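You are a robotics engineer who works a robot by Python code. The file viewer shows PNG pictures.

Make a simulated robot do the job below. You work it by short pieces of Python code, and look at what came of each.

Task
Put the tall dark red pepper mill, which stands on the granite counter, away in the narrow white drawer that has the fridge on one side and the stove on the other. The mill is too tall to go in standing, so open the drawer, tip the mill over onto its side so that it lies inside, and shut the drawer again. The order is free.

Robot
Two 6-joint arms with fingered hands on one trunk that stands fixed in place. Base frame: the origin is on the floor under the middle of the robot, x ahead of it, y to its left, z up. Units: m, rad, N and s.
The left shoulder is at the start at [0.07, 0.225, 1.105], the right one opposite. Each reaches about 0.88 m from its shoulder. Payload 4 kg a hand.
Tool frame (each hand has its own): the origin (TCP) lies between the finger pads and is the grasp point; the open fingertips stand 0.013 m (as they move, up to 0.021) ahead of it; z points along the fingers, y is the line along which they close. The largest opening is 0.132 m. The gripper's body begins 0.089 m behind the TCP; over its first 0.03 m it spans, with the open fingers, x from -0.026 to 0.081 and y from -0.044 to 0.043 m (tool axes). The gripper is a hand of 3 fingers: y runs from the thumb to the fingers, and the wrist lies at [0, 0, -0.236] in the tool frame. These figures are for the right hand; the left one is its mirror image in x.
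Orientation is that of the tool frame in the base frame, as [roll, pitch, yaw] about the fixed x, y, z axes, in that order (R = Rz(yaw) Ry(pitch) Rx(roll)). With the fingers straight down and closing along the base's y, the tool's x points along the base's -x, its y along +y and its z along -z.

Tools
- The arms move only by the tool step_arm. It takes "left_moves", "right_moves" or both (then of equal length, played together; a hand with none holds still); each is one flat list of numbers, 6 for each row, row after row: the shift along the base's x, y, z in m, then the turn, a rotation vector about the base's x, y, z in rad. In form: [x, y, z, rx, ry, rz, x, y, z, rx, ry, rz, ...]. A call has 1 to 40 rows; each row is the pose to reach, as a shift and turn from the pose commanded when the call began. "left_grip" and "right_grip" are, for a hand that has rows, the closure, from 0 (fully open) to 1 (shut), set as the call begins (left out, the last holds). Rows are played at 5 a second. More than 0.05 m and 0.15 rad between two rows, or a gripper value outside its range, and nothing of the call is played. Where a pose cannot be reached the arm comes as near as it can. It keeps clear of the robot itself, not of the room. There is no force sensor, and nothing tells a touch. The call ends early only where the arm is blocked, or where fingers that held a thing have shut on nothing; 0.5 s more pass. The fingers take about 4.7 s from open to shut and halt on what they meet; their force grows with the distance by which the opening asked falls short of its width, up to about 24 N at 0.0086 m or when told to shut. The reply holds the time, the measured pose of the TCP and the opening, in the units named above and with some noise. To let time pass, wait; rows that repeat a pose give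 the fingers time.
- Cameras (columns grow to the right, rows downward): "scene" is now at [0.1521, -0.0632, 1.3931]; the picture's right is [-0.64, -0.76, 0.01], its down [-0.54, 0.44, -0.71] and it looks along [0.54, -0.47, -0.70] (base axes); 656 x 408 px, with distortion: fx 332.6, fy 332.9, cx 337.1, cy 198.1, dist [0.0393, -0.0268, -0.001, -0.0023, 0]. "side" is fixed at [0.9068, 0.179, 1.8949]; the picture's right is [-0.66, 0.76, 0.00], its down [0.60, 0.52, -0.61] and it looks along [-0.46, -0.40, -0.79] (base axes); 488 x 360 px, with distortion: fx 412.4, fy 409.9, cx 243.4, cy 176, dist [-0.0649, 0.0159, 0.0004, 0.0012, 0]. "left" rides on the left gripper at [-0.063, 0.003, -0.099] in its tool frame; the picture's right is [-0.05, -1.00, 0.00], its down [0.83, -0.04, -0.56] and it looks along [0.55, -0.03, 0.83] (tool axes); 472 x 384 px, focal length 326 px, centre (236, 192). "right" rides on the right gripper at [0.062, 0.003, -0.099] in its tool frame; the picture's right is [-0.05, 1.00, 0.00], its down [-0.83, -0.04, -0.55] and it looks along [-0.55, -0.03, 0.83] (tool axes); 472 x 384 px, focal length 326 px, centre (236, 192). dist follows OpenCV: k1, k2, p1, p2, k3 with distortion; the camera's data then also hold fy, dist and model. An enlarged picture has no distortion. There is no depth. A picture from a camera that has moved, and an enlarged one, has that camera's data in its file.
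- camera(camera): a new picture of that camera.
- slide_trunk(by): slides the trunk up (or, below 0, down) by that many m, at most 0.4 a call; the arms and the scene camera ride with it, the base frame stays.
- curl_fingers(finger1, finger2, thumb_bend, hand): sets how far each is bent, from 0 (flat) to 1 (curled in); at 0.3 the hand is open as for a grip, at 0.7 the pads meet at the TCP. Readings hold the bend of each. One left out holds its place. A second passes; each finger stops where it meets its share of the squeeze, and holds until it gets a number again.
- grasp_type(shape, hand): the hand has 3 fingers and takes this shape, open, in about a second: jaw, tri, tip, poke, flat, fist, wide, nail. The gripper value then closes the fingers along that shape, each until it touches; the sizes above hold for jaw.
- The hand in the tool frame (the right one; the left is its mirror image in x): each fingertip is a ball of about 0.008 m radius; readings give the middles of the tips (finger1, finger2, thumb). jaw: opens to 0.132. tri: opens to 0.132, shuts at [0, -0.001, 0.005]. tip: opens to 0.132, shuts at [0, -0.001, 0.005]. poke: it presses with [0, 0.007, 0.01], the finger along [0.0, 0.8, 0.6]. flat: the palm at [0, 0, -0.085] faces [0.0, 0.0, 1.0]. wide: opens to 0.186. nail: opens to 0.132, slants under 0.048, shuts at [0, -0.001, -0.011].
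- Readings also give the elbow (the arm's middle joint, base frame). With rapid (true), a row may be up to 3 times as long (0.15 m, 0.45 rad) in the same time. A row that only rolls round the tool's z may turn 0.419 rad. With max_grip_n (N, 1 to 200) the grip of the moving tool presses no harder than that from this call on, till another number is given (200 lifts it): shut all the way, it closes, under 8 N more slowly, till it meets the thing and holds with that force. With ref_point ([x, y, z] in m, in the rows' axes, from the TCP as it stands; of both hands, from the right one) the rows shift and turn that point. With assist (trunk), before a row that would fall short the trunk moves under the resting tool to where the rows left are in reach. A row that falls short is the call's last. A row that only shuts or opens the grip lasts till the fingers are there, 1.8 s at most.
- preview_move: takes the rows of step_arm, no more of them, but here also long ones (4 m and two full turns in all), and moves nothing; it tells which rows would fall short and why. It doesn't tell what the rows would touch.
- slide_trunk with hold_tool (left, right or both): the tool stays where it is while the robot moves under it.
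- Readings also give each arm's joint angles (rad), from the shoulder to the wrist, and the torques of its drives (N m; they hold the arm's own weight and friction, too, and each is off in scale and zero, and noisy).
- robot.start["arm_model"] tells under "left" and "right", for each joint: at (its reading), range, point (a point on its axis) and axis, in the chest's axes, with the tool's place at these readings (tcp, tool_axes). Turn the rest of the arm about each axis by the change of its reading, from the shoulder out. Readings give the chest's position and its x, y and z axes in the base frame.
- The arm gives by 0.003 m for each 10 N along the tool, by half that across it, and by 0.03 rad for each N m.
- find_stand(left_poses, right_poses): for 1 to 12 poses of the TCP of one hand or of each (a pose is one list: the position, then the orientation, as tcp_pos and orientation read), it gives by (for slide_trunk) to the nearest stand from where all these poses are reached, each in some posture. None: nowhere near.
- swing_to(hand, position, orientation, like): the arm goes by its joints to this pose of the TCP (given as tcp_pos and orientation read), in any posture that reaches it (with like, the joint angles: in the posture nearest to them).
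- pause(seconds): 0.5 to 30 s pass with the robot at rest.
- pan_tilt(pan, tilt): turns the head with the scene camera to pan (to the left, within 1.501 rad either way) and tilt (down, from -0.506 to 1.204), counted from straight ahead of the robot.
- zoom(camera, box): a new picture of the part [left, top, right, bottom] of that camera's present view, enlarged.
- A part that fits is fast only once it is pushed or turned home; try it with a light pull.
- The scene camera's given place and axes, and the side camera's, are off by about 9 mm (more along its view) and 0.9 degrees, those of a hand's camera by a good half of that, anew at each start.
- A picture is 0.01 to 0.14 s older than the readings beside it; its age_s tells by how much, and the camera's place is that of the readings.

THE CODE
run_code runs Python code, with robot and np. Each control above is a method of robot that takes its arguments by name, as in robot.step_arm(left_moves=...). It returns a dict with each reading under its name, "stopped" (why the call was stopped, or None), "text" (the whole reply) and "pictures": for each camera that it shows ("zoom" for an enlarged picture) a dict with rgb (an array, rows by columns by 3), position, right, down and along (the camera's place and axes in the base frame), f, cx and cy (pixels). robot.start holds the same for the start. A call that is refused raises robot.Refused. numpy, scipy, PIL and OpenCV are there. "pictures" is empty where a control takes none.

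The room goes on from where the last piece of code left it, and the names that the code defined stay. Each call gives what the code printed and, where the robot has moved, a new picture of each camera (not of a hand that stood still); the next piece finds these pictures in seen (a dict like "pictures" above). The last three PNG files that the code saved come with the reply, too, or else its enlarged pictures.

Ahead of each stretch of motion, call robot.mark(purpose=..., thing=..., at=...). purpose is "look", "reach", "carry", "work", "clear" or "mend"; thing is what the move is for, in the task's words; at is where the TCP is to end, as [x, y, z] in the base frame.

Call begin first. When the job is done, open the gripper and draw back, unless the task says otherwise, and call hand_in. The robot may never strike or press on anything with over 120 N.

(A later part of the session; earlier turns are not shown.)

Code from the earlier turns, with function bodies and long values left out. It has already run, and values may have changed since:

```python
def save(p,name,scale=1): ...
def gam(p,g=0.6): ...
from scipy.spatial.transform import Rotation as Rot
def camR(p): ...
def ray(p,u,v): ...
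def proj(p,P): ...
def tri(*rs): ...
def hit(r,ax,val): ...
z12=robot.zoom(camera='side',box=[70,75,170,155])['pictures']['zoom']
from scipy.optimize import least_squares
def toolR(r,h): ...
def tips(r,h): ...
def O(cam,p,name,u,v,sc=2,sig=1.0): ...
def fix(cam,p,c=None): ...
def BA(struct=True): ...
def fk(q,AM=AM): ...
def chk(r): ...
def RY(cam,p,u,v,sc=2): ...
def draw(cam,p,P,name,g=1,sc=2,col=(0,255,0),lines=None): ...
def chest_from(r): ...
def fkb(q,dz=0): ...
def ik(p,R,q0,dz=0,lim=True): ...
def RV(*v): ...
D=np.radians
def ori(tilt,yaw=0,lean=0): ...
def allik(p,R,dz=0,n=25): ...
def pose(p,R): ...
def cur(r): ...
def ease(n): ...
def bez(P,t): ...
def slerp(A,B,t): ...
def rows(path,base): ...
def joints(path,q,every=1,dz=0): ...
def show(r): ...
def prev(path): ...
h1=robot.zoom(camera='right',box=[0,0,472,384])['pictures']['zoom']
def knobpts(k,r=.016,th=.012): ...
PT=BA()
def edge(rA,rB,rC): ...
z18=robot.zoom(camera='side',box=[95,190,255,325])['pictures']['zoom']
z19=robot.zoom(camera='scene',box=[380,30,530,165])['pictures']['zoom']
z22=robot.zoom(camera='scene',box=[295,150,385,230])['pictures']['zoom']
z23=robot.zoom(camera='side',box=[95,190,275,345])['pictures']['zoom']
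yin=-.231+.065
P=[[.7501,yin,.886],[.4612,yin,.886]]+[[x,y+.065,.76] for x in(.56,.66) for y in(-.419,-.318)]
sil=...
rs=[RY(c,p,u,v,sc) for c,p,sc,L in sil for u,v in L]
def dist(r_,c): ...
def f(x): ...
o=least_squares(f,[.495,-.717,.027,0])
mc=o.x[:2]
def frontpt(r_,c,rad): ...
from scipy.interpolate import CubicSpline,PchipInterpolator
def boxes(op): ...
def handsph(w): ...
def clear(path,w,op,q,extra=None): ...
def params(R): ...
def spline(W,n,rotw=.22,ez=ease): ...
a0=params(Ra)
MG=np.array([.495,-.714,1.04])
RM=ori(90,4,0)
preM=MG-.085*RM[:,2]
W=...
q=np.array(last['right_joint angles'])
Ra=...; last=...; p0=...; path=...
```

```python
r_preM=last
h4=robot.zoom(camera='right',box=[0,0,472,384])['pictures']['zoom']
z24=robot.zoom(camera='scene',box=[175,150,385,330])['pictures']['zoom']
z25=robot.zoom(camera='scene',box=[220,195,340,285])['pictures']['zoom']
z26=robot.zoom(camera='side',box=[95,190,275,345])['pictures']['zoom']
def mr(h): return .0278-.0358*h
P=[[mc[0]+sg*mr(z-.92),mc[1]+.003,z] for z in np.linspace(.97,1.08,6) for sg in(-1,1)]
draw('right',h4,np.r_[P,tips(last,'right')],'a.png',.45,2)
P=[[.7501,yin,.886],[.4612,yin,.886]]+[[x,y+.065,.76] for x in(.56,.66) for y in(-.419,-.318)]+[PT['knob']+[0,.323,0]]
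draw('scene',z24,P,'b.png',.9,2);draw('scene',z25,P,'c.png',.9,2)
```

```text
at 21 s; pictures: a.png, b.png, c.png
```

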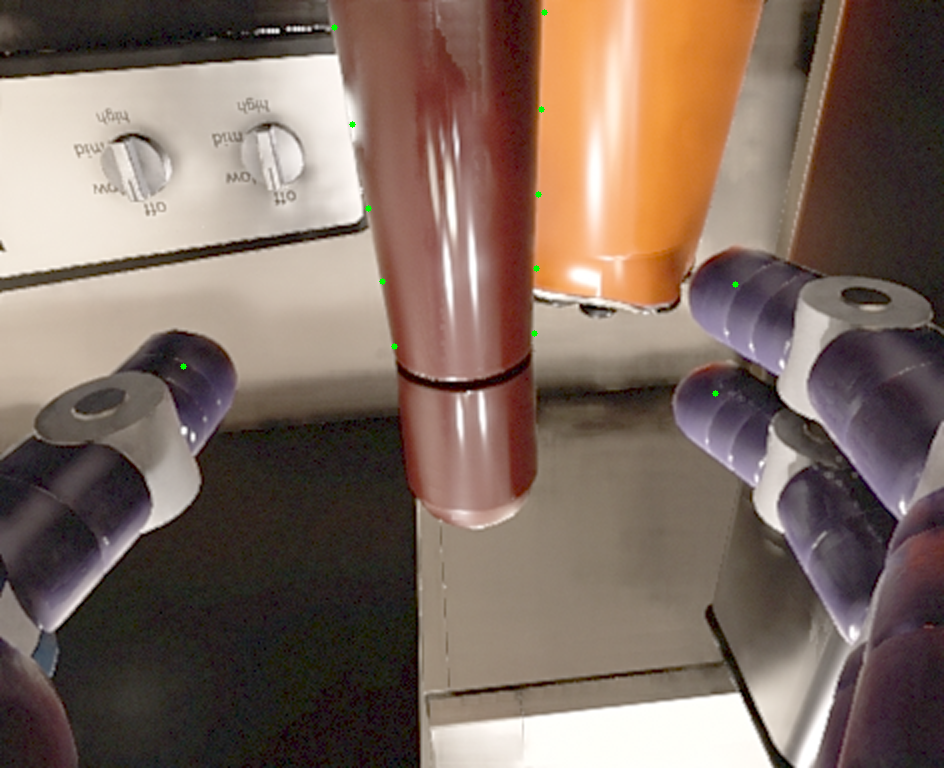

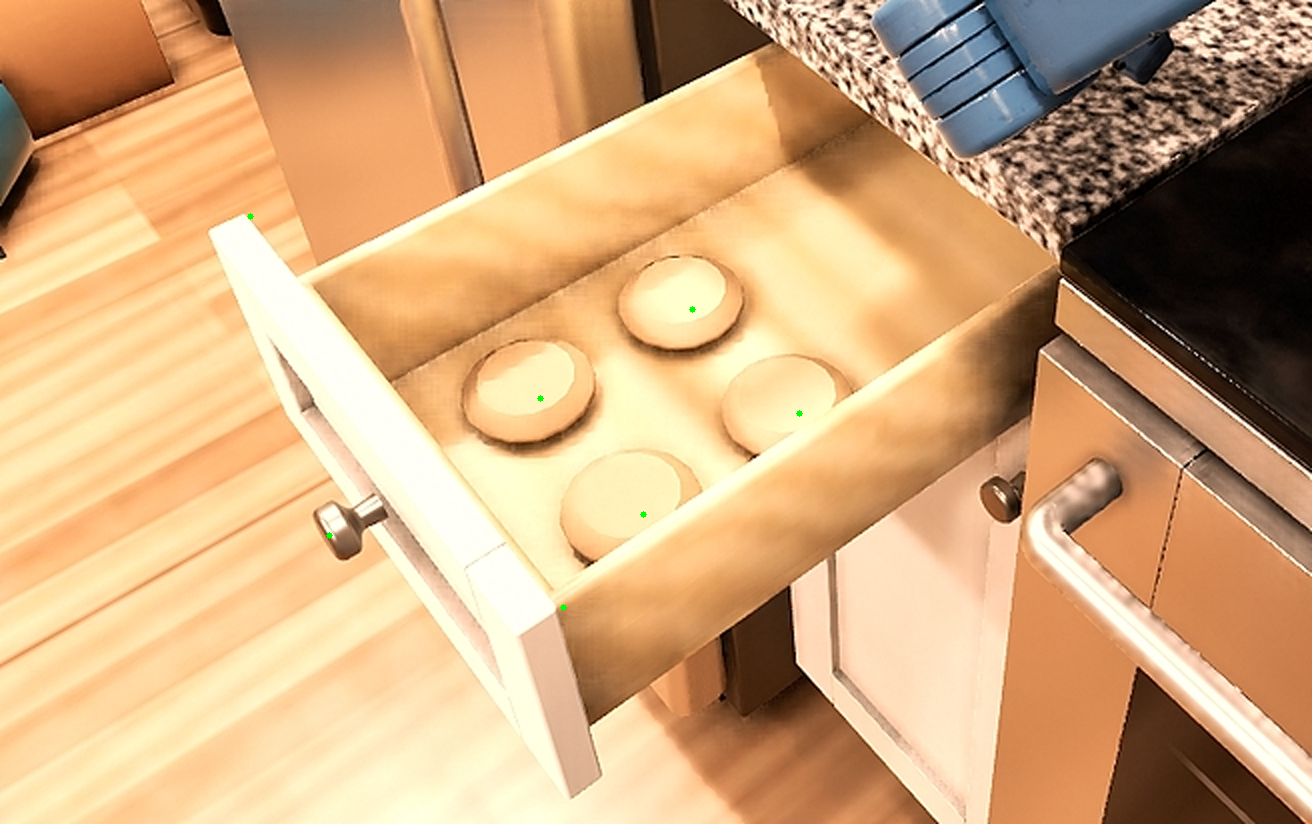

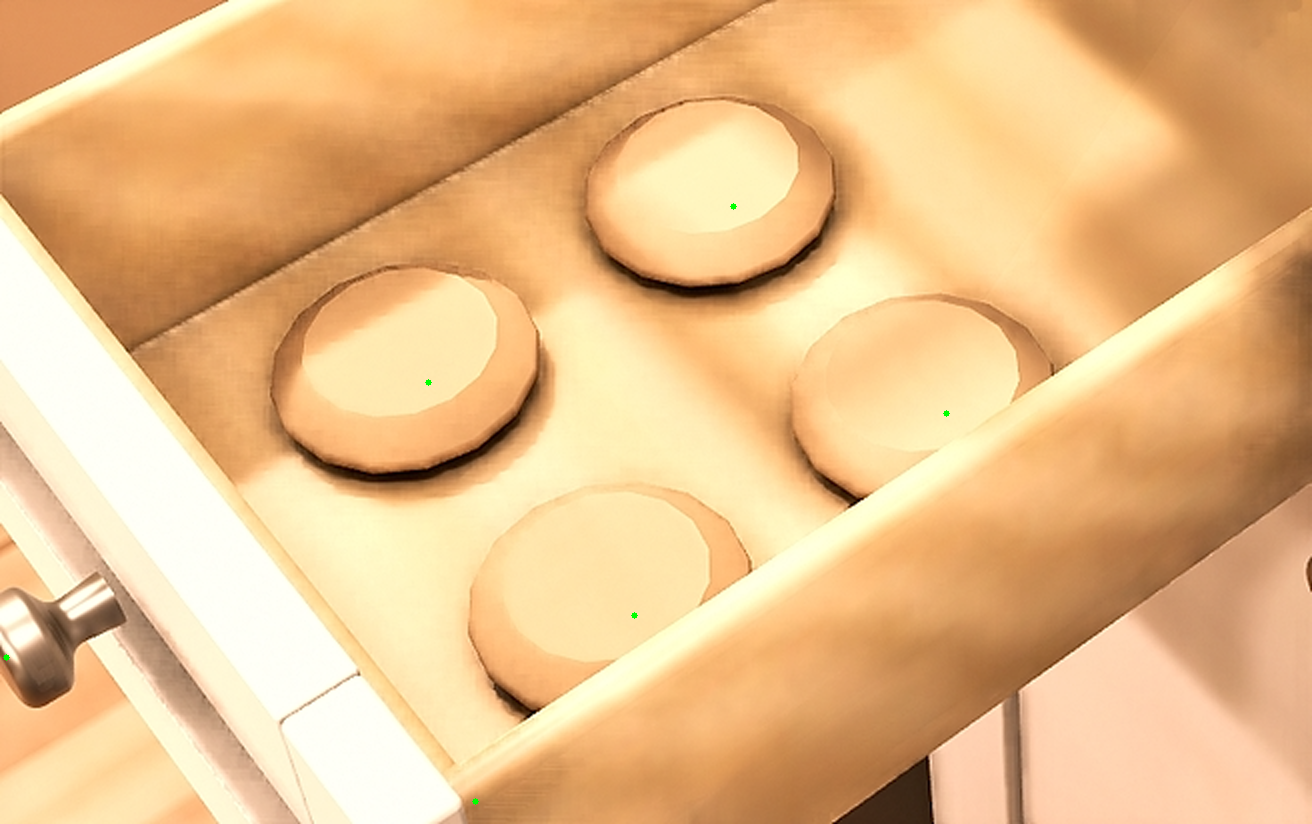

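```python
tops={'farback':((705,165),(489,436)),'farfront':((400,341),(624,555)),'nearback':((922,372),(625,307)),'nearfront':((605,573),(759,418))}
for k,(a_,b_) in tops.items(): print(k,'top',tri(RY('scene',z25,*a_),RY('side',z23,*b_,2.5)))
eq={'farback':((711,190),(487,447)),'farfront':((406,368),(622,566)),'nearfront':((610,603),(758,429))}
for k,(a_,b_) in eq.items(): print(k,'equator',tri(RY('scene',z25,*a_),RY('side',z23,*b_,2.5)))
print('front corner',tri(RY('scene',z24,245,215),RY('side',z23,584,728,2.5)),tri(RY('scene',z24,556,610),RY('side',z23,1008,283,2.5)))
print('front outer',tri(RY('scene',z24,209,231),RY('side',z23,604,756,2.5)))
print('knob',hit(RY('scene',z24,327,535),2,.8156))
print('floor',hit(RY('scene',z24,600,268),0,.723),'near wall top',edge(RY('side',z23,556,25,2.5),RY('side',z23,958,328,2.5),RY('scene',z24,800,440)))
for zz,L in((.776,[(612,170),(798,158)]),(.767,[(587,197),(835,183)])):
    print('dia',np.linalg.norm(hit(RY('scene',z25,*L[0]),2,zz)-hit(RY('scene',z25,*L[1]),2,zz)))
z27=robot.zoom(camera='scene',box=[232,200,312,255])['pictures']['zoom'];save(gam(z27,1.6),'a.png',2);save(z26,'b.png',2.5)
```

```text
farback top (array([ 0.6602, -0.3475,  0.7821]), [0.0006, 0.0006])
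farfront top (array([ 0.6598, -0.2484,  0.7817]), [0.0004, 0.0004])
nearback top (array([ 0.5611, -0.3483,  0.7815]), [0.0004, 0.0004])
nearfront top (array([ 0.5612, -0.2484,  0.7815]), [0.0006, 0.0006])
farback equator (array([ 0.6622, -0.3497,  0.7688]), [0.0008, 0.0008])
farfront equator (array([ 0.6616, -0.2494,  0.7685]), [0.001, 0.001])
nearfront equator (array([ 0.5619, -0.2491,  0.768 ]), [0.0011, 0.0011])
front corner (array([ 0.7501, -0.1644,  0.8879]), [0.0006, 0.0006]) (array([ 0.4617, -0.1643,  0.8871]), [0.0012, 0.0012])
front outer (array([ 0.7526, -0.1481,  0.8868]), [0.0019, 0.0019])
knob [ 0.6082 -0.119   0.8156]
floor [ 0.723  -0.3317  0.7594] near wall top [ 0.4849 -0.3005  0.8557]
dia 0.052787637887462296
dia 0.0708099510265613
at 21 s; pictures: a.png, b.png
```

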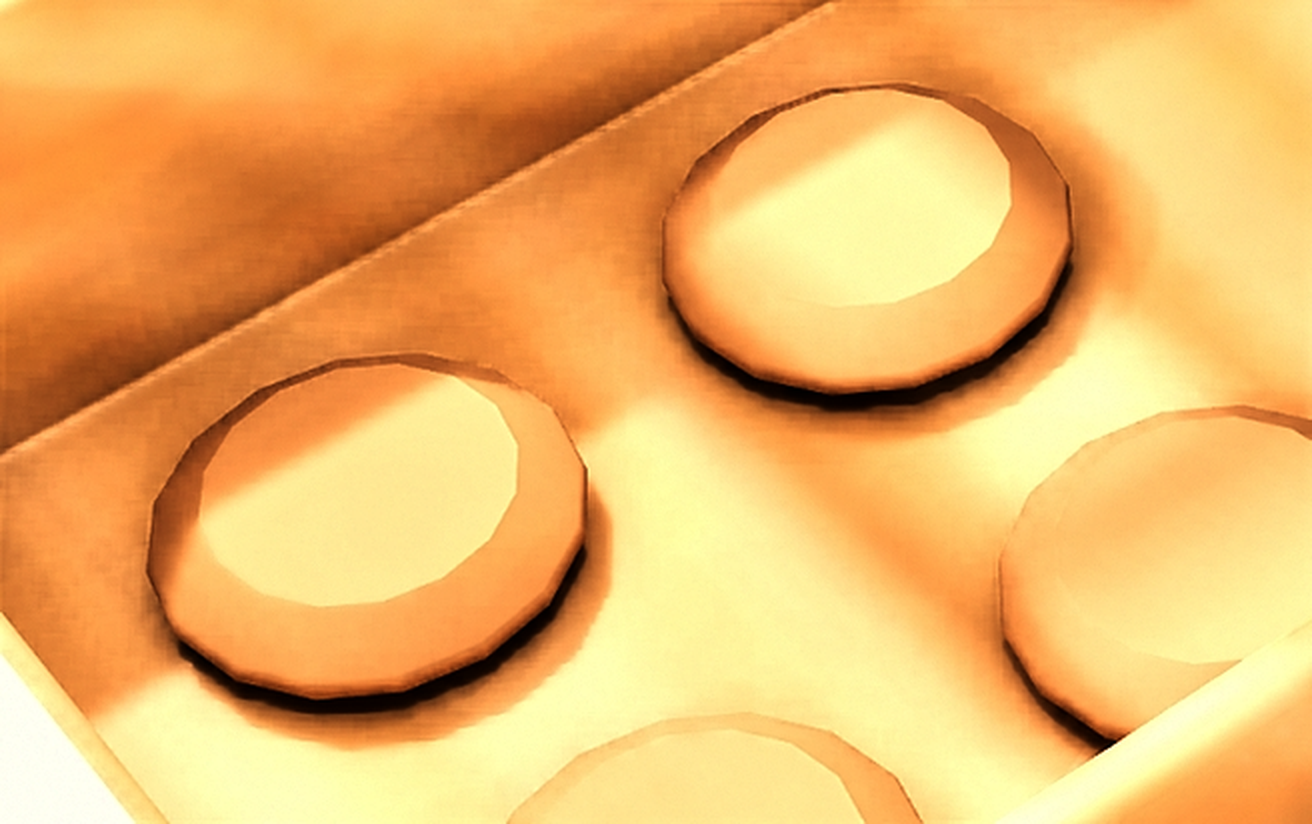

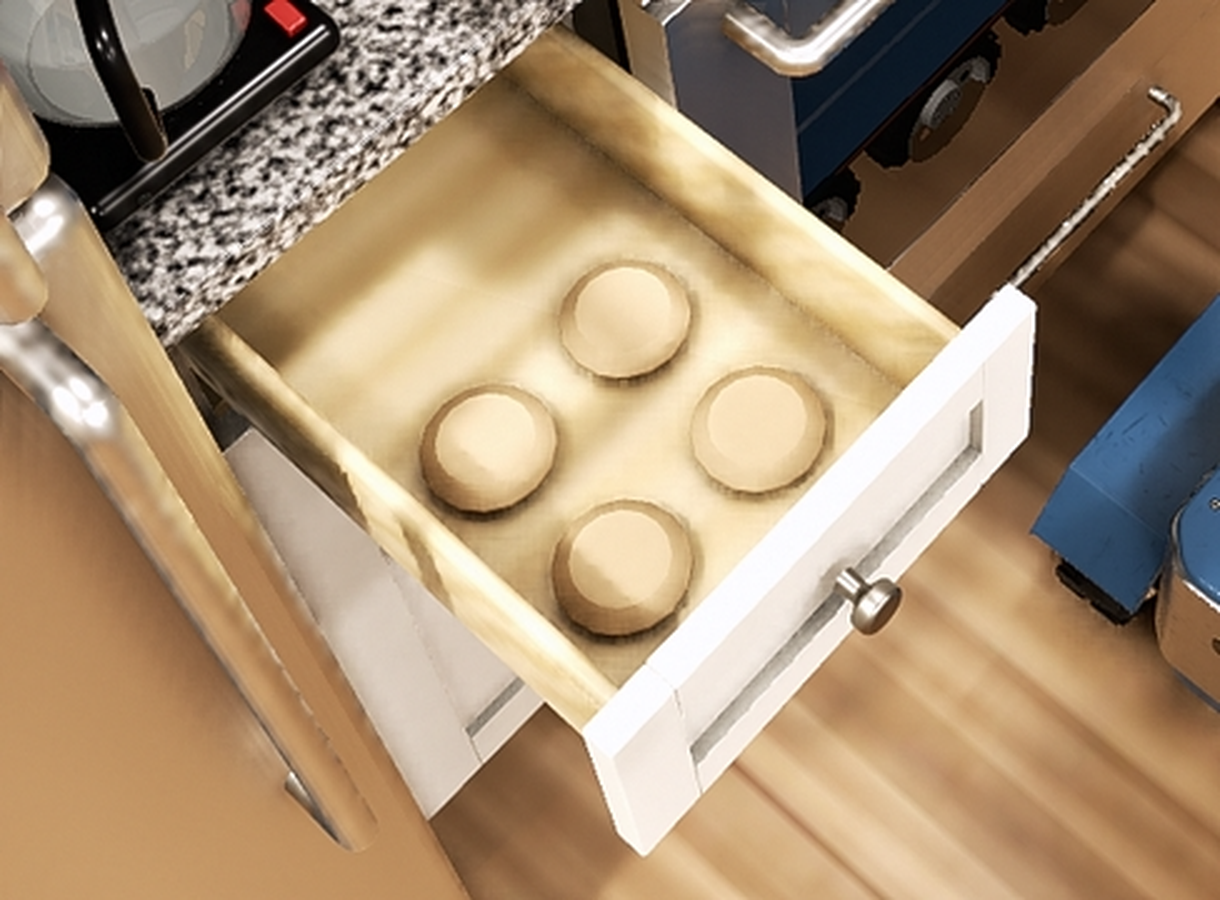

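```python
print('subfront',hit(RY('scene',z25,0,197),2,.855),hit(RY('scene',z25,457,767),2,.855))
MG=np.array([.4951,-.7142,1.032])-RM@np.array([0,-.001,.0])
p0,Ra=cur(last)
path=[(p0+(MG-p0)*t,slerp(Ra,RM,t)) for t in ease(7)]
print(prev(path))
robot.mark(purpose='reach',thing='tall dark red pepper mill',at=[float(v) for v in MG])
last=robot.step_arm(right_moves=rows(path,cur(last)));show(last);print(MG)
h5=robot.zoom(camera='right',box=[0,0,472,384])['pictures']['zoom']
z28=robot.zoom(camera='side',box=[70,75,170,155])['pictures']['zoom']
P=[[mc[0]+sg*mr(z-.92),mc[1]+.005,z] for z in np.linspace(.97,1.08,6) for sg in(-1,1)]
draw('right',h5,np.r_[P,tips(last,'right')],'a.png',.45,2);draw('side',z28,tips(last,'right'),'b.png',.6,2)
```

```text
subfront [ 0.7023 -0.1742  0.855 ] [ 0.4899 -0.1742  0.855 ]
every row is in reach
rows 7 max step [0.016 0.002]
stopped None
time_s 23.9
right_tcp_pos [0.4949, -0.7137, 1.0324]
right_orientation [-2.558, 1.566, 2.222]
right_width 0.08
right_bend [0.45, 0.45, 0.46]
right_fingertips [[0.0113, 0.0487, 0.0047], [-0.0121, 0.0492, 0.0057], [0.0004, -0.0505, 0.0043]]
right_joint angles [2.498, 0.944, 0.0, 1.698, -2.557, -1.62, 0.733]
right_joint torques [11.02, -10.3, 0.1, -2.13, -0.53, -0.7, -0.01]
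chest position [0.021, 0.0003, 1.105]
chest axes [[0.9998, 0.0, -0.0191], [0.0, 1.0, 0.0], [0.0191, 0.0, 0.9998]]
[ 0.4961 -0.7141  1.032 ]
at 24 s; pictures: scene, right, side, a.png, b.png
```

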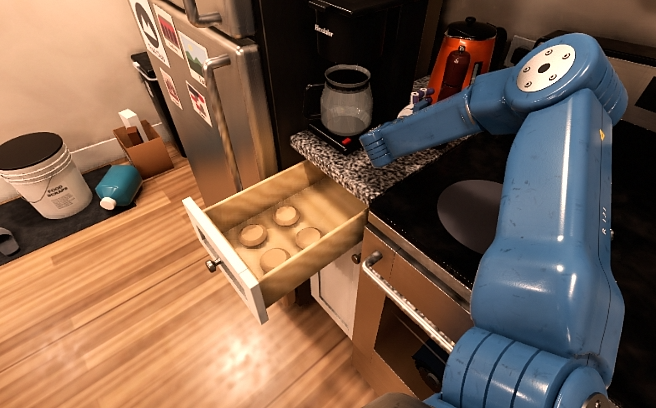

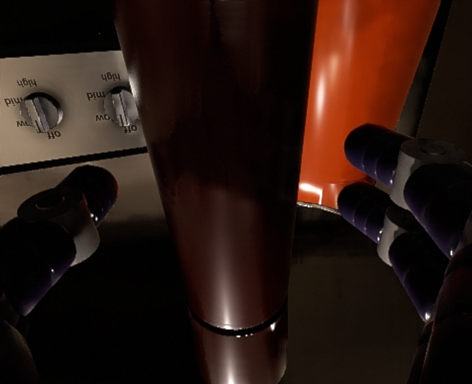

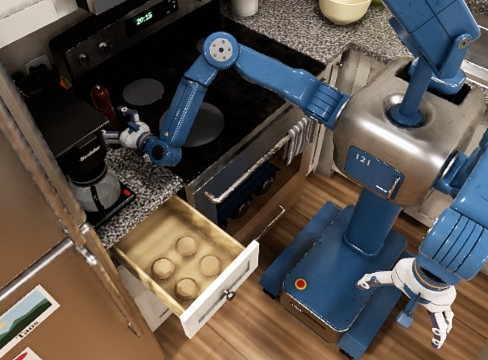

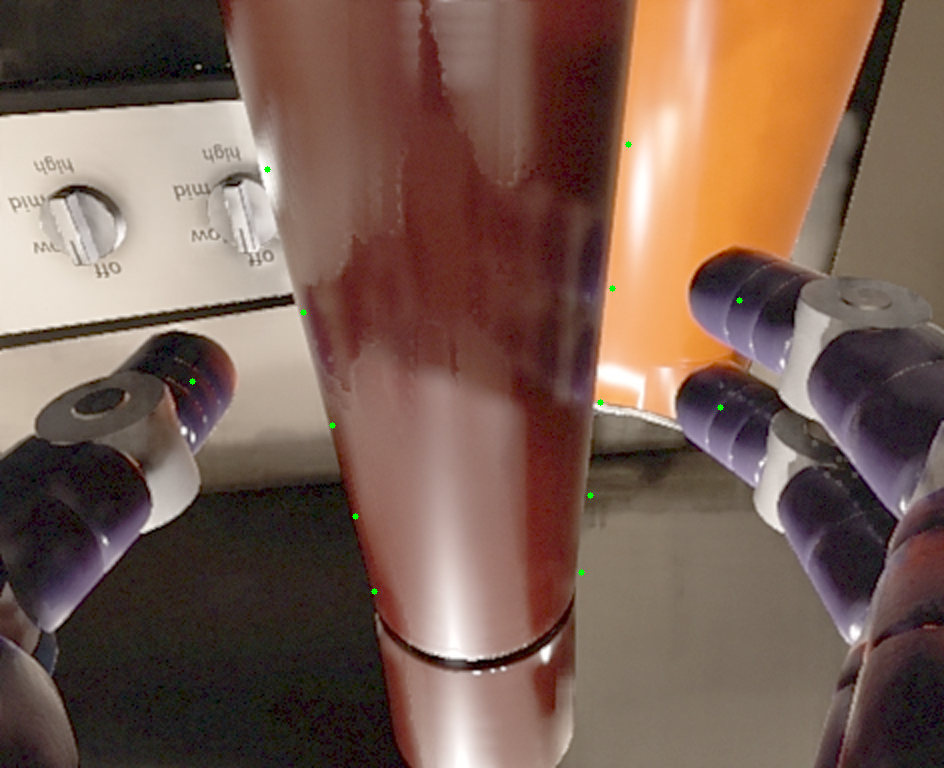

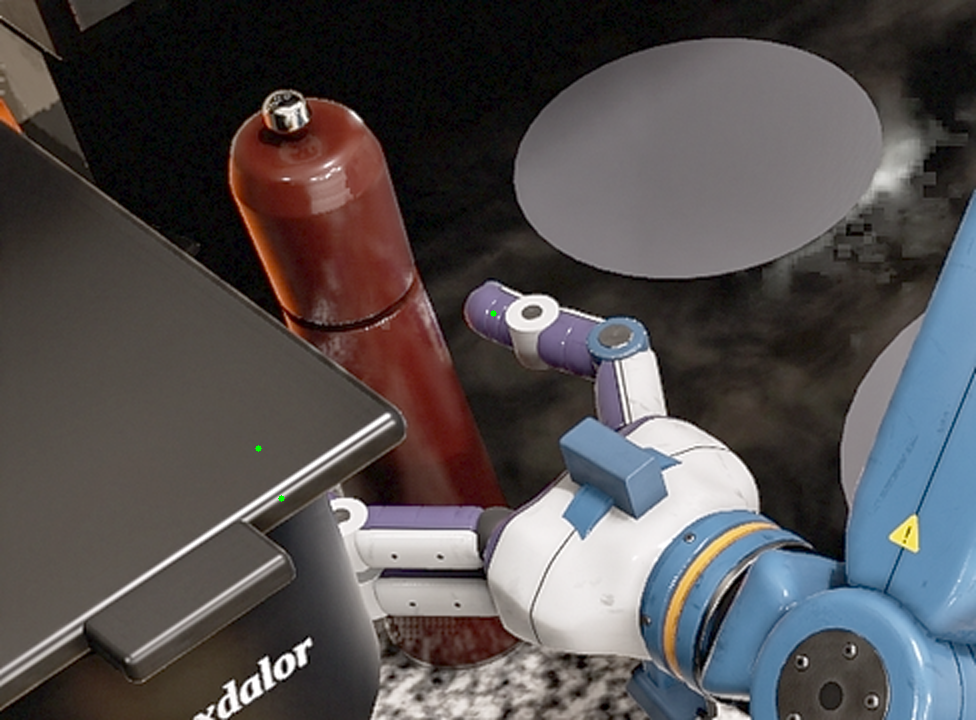

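```python
last=robot.step_arm(right_moves=[0]*6,right_grip=1.0);show(last)
r_mill=last
h6=robot.zoom(camera='right',box=[0,0,472,384])['pictures']['zoom']
z29=robot.zoom(camera='side',box=[70,75,170,155])['pictures']['zoom']
draw('right',h6,tips(last,'right'),'a.png',.45,2);draw('side',z29,tips(last,'right'),'b.png',.6,2)
```

```text
stopped None
time_s 26.0
right_tcp_pos [0.4959, -0.7138, 1.0314]
right_orientation [-2.532, 1.568, 2.253]
right_width 0.042
right_bend [0.57, 0.58, 0.57]
right_fingertips [[0.0121, 0.0289, 0.0051], [-0.0122, 0.0269, 0.0047], [-0.0006, -0.0305, 0.004]]
right_joint angles [2.496, 0.942, 0.0, 1.695, -2.557, -1.618, 0.733]
right_joint torques [11.3, -8.98, 0.15, -0.94, -0.44, -0.54, -0.03]
chest position [0.0208, 0.0003, 1.1051]
chest axes [[0.9998, 0.0, -0.0189], [0.0, 1.0, 0.0], [0.0189, 0.0, 0.9998]]
at 26 s; pictures: scene, right, side, a.png, b.png
```

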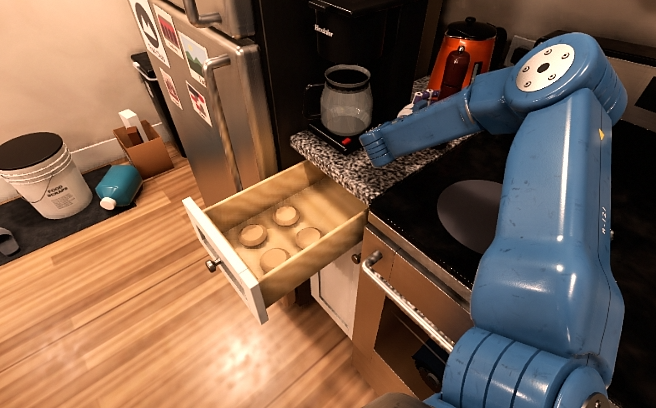

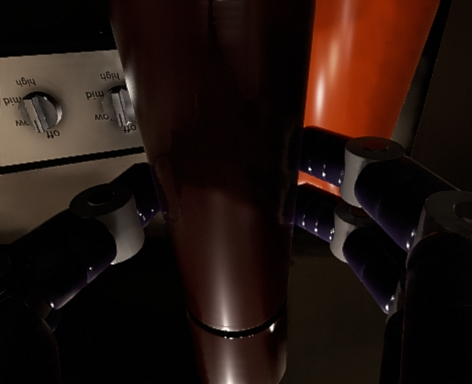

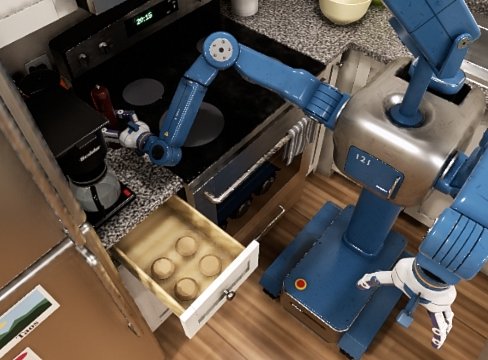

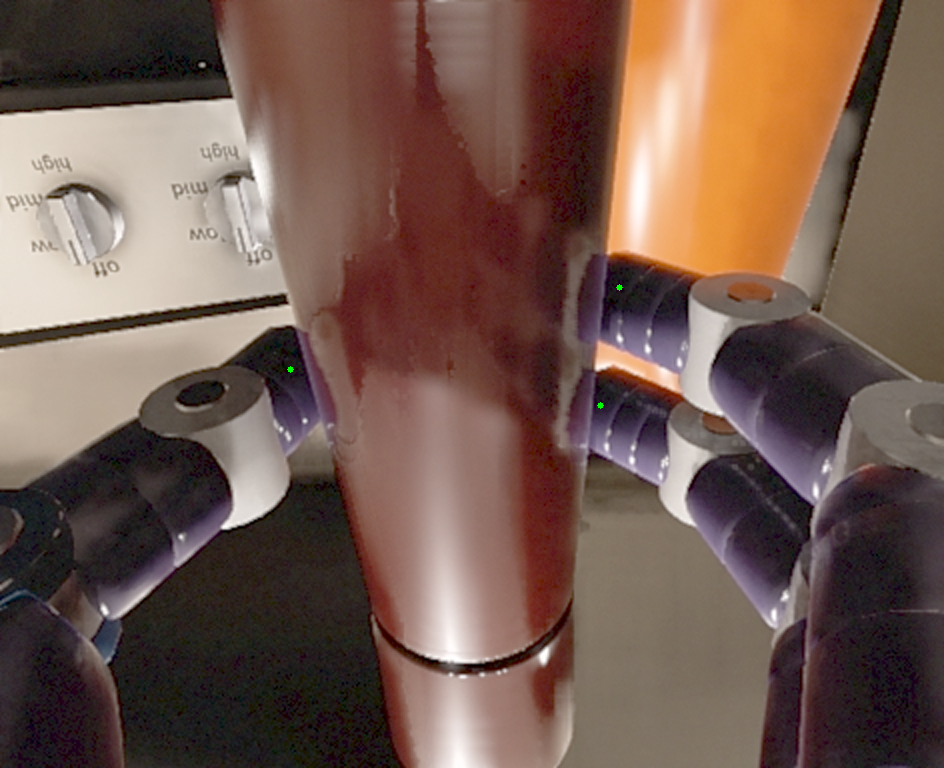

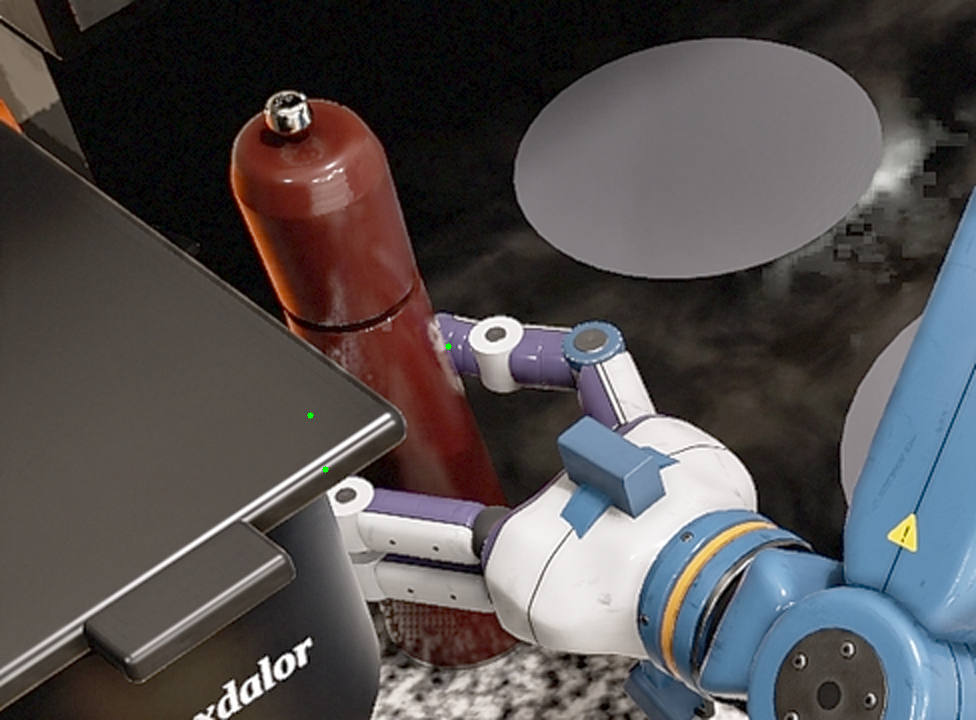

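```python
p0,Ra=cur(last)
mill=np.array([[x,-.001,0,.028] for x in np.linspace(.095,-.09,9)]+[[-.125,0,0,.008]])
above=np.array([.6115,-.300,.945])
W=[[*p0,*params(Ra)],[.495,-.705,1.056,90,3.5,0],[.494,-.65,1.068,86,2,0],[.497,-.54,1.07,70,0,0],[.515,-.42,1.06,46,0,0],[.565,-.325,1.03,20,0,0],[.604,-.301,.985,4,0,0],[*above,0,0,0]]
path=spline(W,30)
q=np.array(last['right_joint angles']);joints(path,q,2);clear(path[3:],.045,.323,q,mill);rows(path,cur(last));print(prev(path))
print(prev(path+[(np.array([.6115,-.3,.785]),ori(0))]))
```

```text
0 [ 0.496 -0.712  1.04 ] [ 2.52  0.95  1.71 -2.56 -1.63  0.71] 
2 [ 0.495 -0.703  1.057] [ 2.57  0.93  1.73 -2.54 -1.65  0.68] 
4 [ 0.494 -0.673  1.066] [ 2.59  0.85  1.8  -2.41 -1.68  0.71] 
6 [ 0.494 -0.632  1.069] [ 2.61  0.72  1.86 -2.21 -1.67  0.77] 
8 [ 0.495 -0.589  1.07 ] [ 2.64  0.56  1.9  -1.97 -1.58  0.81] 
10 [ 0.497 -0.544  1.07 ] [ 2.69  0.4   1.91 -1.71 -1.46  0.79] 
12 [ 0.501 -0.497  1.068] [ 2.73  0.25  1.9  -1.45 -1.32  0.72] 
14 [ 0.508 -0.45   1.064] [ 2.76  0.14  1.86 -1.18 -1.21  0.6 ] 
16 [ 0.519 -0.407  1.058] [ 2.77  0.07  1.8  -0.93 -1.15  0.46] 
18 [ 0.536 -0.366  1.049] [ 2.75  0.04  1.7  -0.69 -1.12  0.32] 
20 [ 0.557 -0.334  1.036] [ 2.69  0.04  1.6  -0.5  -1.12  0.21] 
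22 [ 0.578 -0.315  1.02 ] [ 2.63  0.08  1.51 -0.36 -1.12  0.12] 
24 [ 0.598 -0.303  0.997] [ 2.55  0.13  1.42 -0.25 -1.11  0.04] 
26 [ 0.607 -0.301  0.974] [ 2.49  0.16  1.39 -0.19 -1.08 -0.01] 
28 [ 0.611 -0.3    0.952] [ 2.45  0.18  1.39 -0.16 -1.04 -0.03] 
29 [ 0.612 -0.3    0.945] [ 2.43  0.18  1.39 -0.16 -1.03 -0.04] 
{'counter': (0.018, 0, 'mill'), 'stove': (0.029, 0, 'mill'), 'coffee': (0.039, 8, 'hand'), 'carafe': (0.025, 25, 'mill'), 'front': (0.042, 26, 'mill')}
rows 30 max step [0.024 0.086]
every row is in reach
every row is in reach
at 26 s; pictures: scene, side
```

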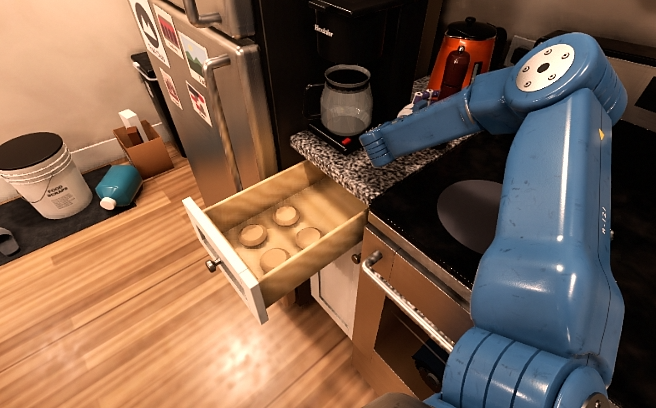

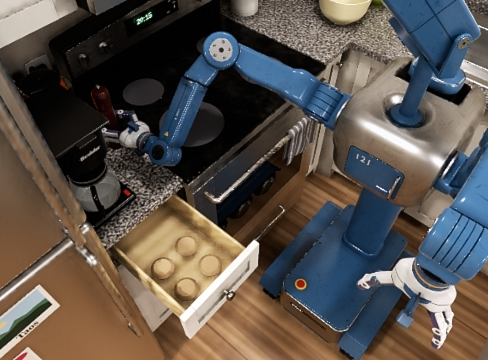

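```python
robot.mark(purpose='carry',thing='tall dark red pepper mill',at=[.6115,-.300,.79])
last=robot.step_arm(right_moves=rows(path,cur(last)));show(last);print(params(cur(last)[1]))
r_above=last
def millpts(r):
    p,R=cur(r);return p+np.array([[.110,-.001,0],[-.125,-.001,0]]+[[.110,-.001+.027*np.cos(t),.027*np.sin(t)] for t in np.linspace(0,6.28,12)])@R.T
h7=robot.zoom(camera='right',box=[0,0,472,384])['pictures']['zoom']
z30=robot.zoom(camera='side',box=[95,190,275,345])['pictures']['zoom']
z31=robot.zoom(camera='scene',box=[175,110,385,290])['pictures']['zoom']
draw('right',h7,tips(last,'right'),'a.png',.45,2);draw('side',z30,millpts(last),'b.png',.8,2.5);draw('scene',z31,millpts(last),'c.png',.8,2)
```

```text
rows 30 max step [0.024 0.086]
stopped None
time_s 32.6
right_tcp_pos [0.6108, -0.3004, 0.9455]
right_orientation [-3.141, 0.0, 1.574]
right_width 0.0417
right_bend [0.57, 0.58, 0.57]
right_fingertips [[0.0121, 0.0289, 0.0051], [-0.0122, 0.0269, 0.0047], [-0.0006, -0.0305, 0.004]]
right_joint angles [2.435, 0.183, 0.0, 1.384, -0.161, -1.03, -0.045]
right_joint torques [17.8, -2.06, 0.1, -4.37, 0.13, -0.17, -0.01]
chest position [0.0212, 0.0001, 1.105]
chest axes [[0.9998, 0.0, -0.0193], [0.0, 1.0, 0.0002], [0.0193, -0.0002, 0.9998]]
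[-0.      0.1836 -0.034 ]
at 33 s; pictures: scene, right, side, a.png, b.png, c.png
```

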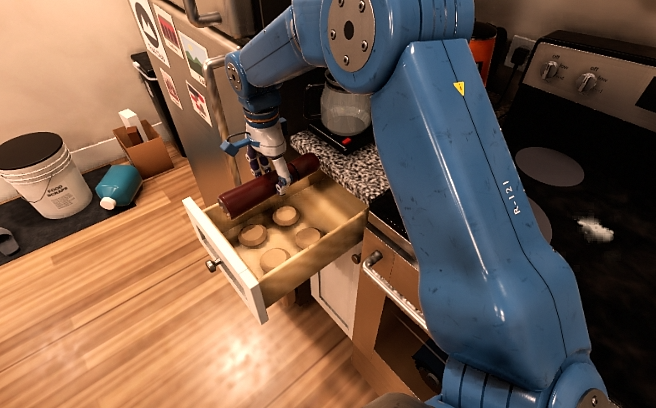

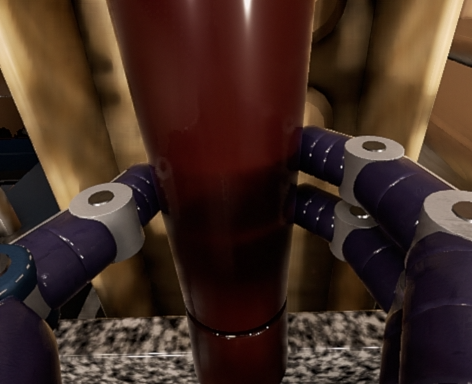

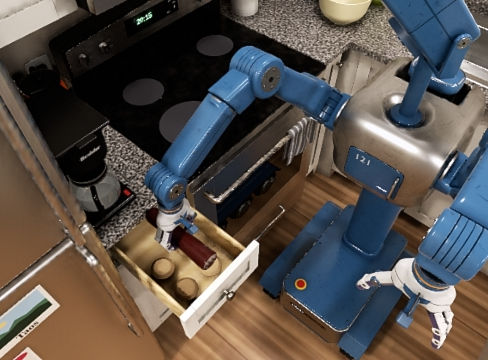

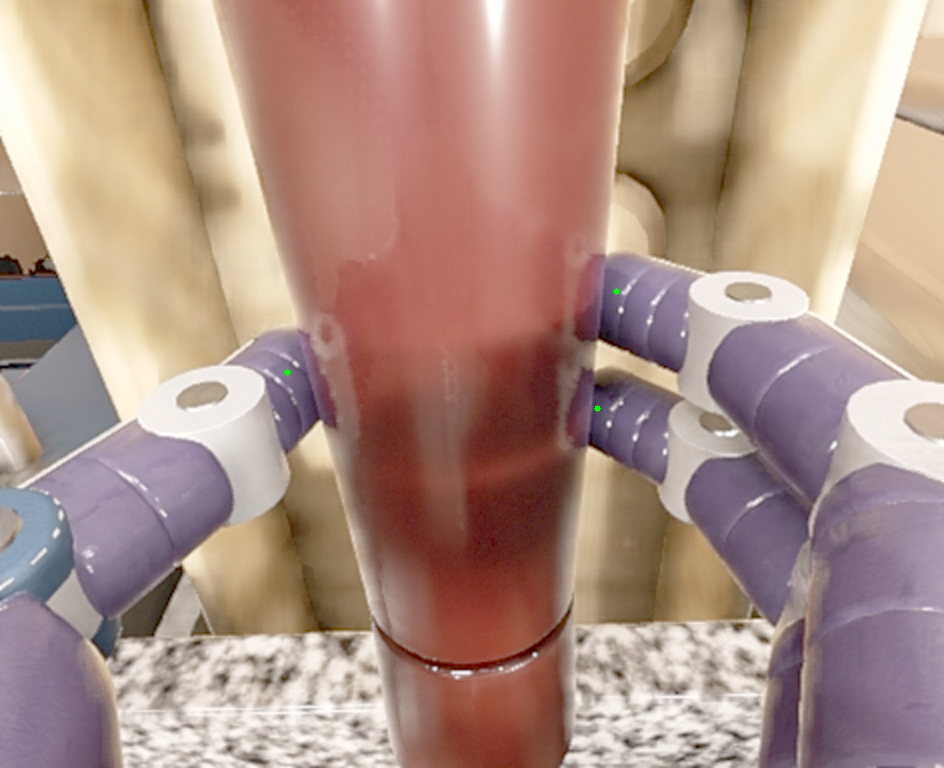

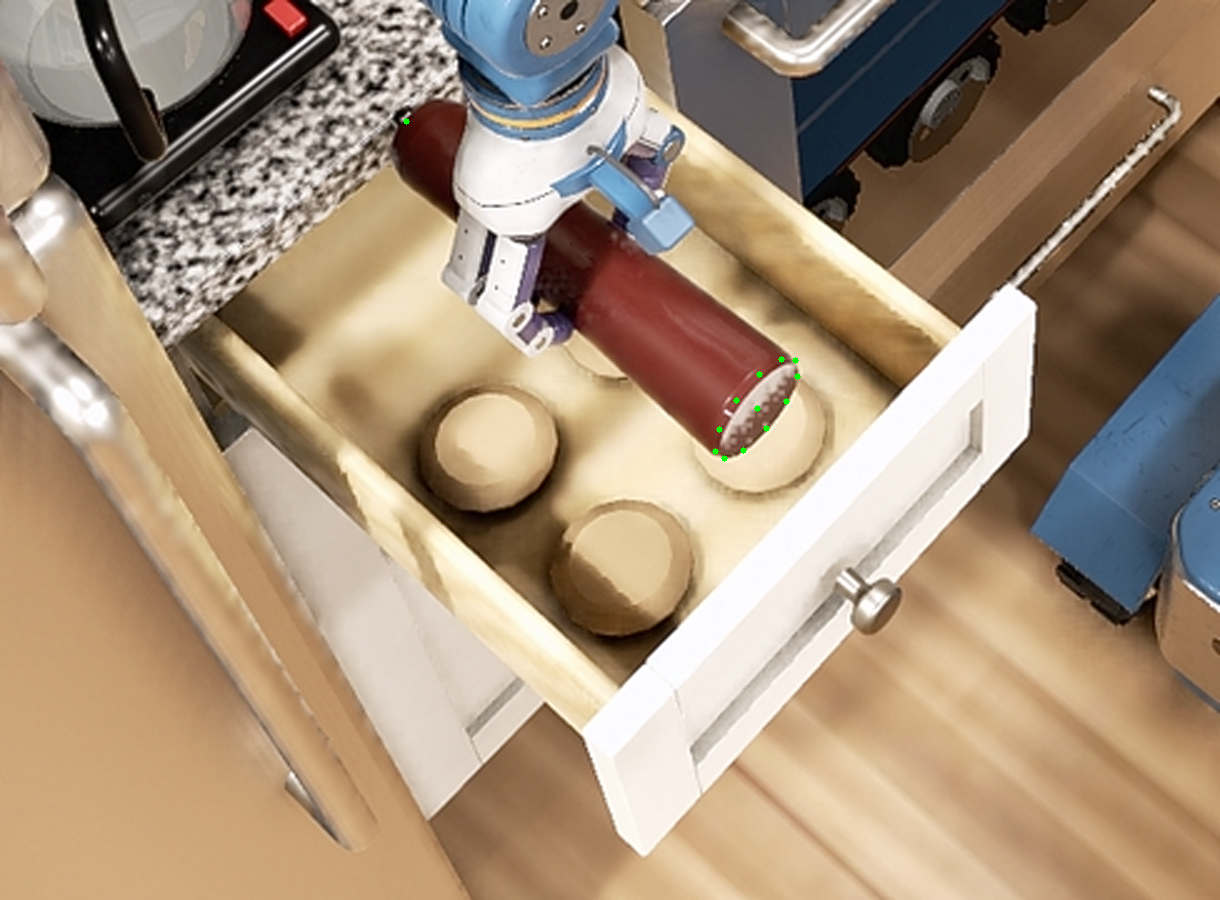

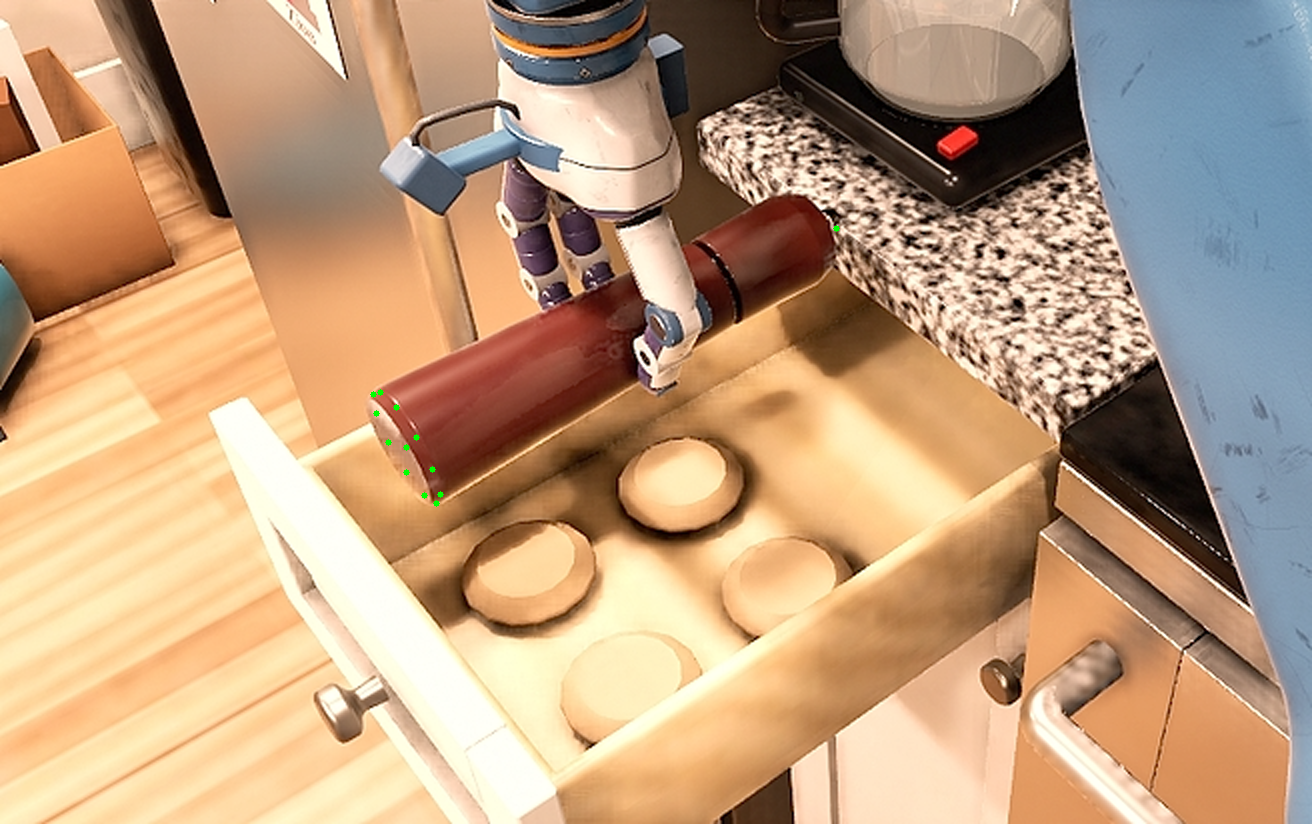

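```python
p0,Ra=cur(last);L=np.array([.6115,-.3005,.791]);RL=ori(-2.5)
path=[(p0+(L-p0)*t,slerp(Ra,RL,t)) for t in [1-(1-u)**1.4 for u in ease(14)]]
robot.mark(purpose='carry',thing='tall dark red pepper mill',at=[float(v) for v in L])
last=robot.step_arm(right_moves=rows(path,cur(last)));show(last);print(params(cur(last)[1]))
h8=robot.zoom(camera='right',box=[0,0,472,384])['pictures']['zoom']
z32=robot.zoom(camera='side',box=[95,190,275,345])['pictures']['zoom']
z33=robot.zoom(camera='scene',box=[220,195,340,285])['pictures']['zoom']
draw('right',h8,tips(last,'right'),'a.png',.45,2);draw('side',z32,millpts(last),'b.png',.8,2.5);draw('scene',z33,millpts(last),'c.png',.8,2)
```

```text
rows 14 max step [0.017 0.005]
stopped None
time_s 35.6
right_tcp_pos [0.6128, -0.2985, 0.791]
right_orientation [3.141, -0.038, 1.574]
right_width 0.0417
right_bend [0.57, 0.58, 0.57]
right_fingertips [[0.0121, 0.0289, 0.0051], [-0.0122, 0.0269, 0.0047], [-0.0006, -0.0305, 0.004]]
right_joint angles [2.136, 0.204, 0.0, 1.374, -0.099, -0.744, -0.105]
right_joint torques [18.9, -1.66, 0.04, -3.44, 0.15, -0.08, -0.04]
chest position [0.0214, 0.0001, 1.105]
chest axes [[0.9998, 0.0, -0.0195], [0.0, 1.0, 0.0001], [0.0195, -0.0001, 0.9998]]
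[-2.1772  0.1823  0.0339]
at 36 s; pictures: scene, right, side, a.png, b.png, c.png
```

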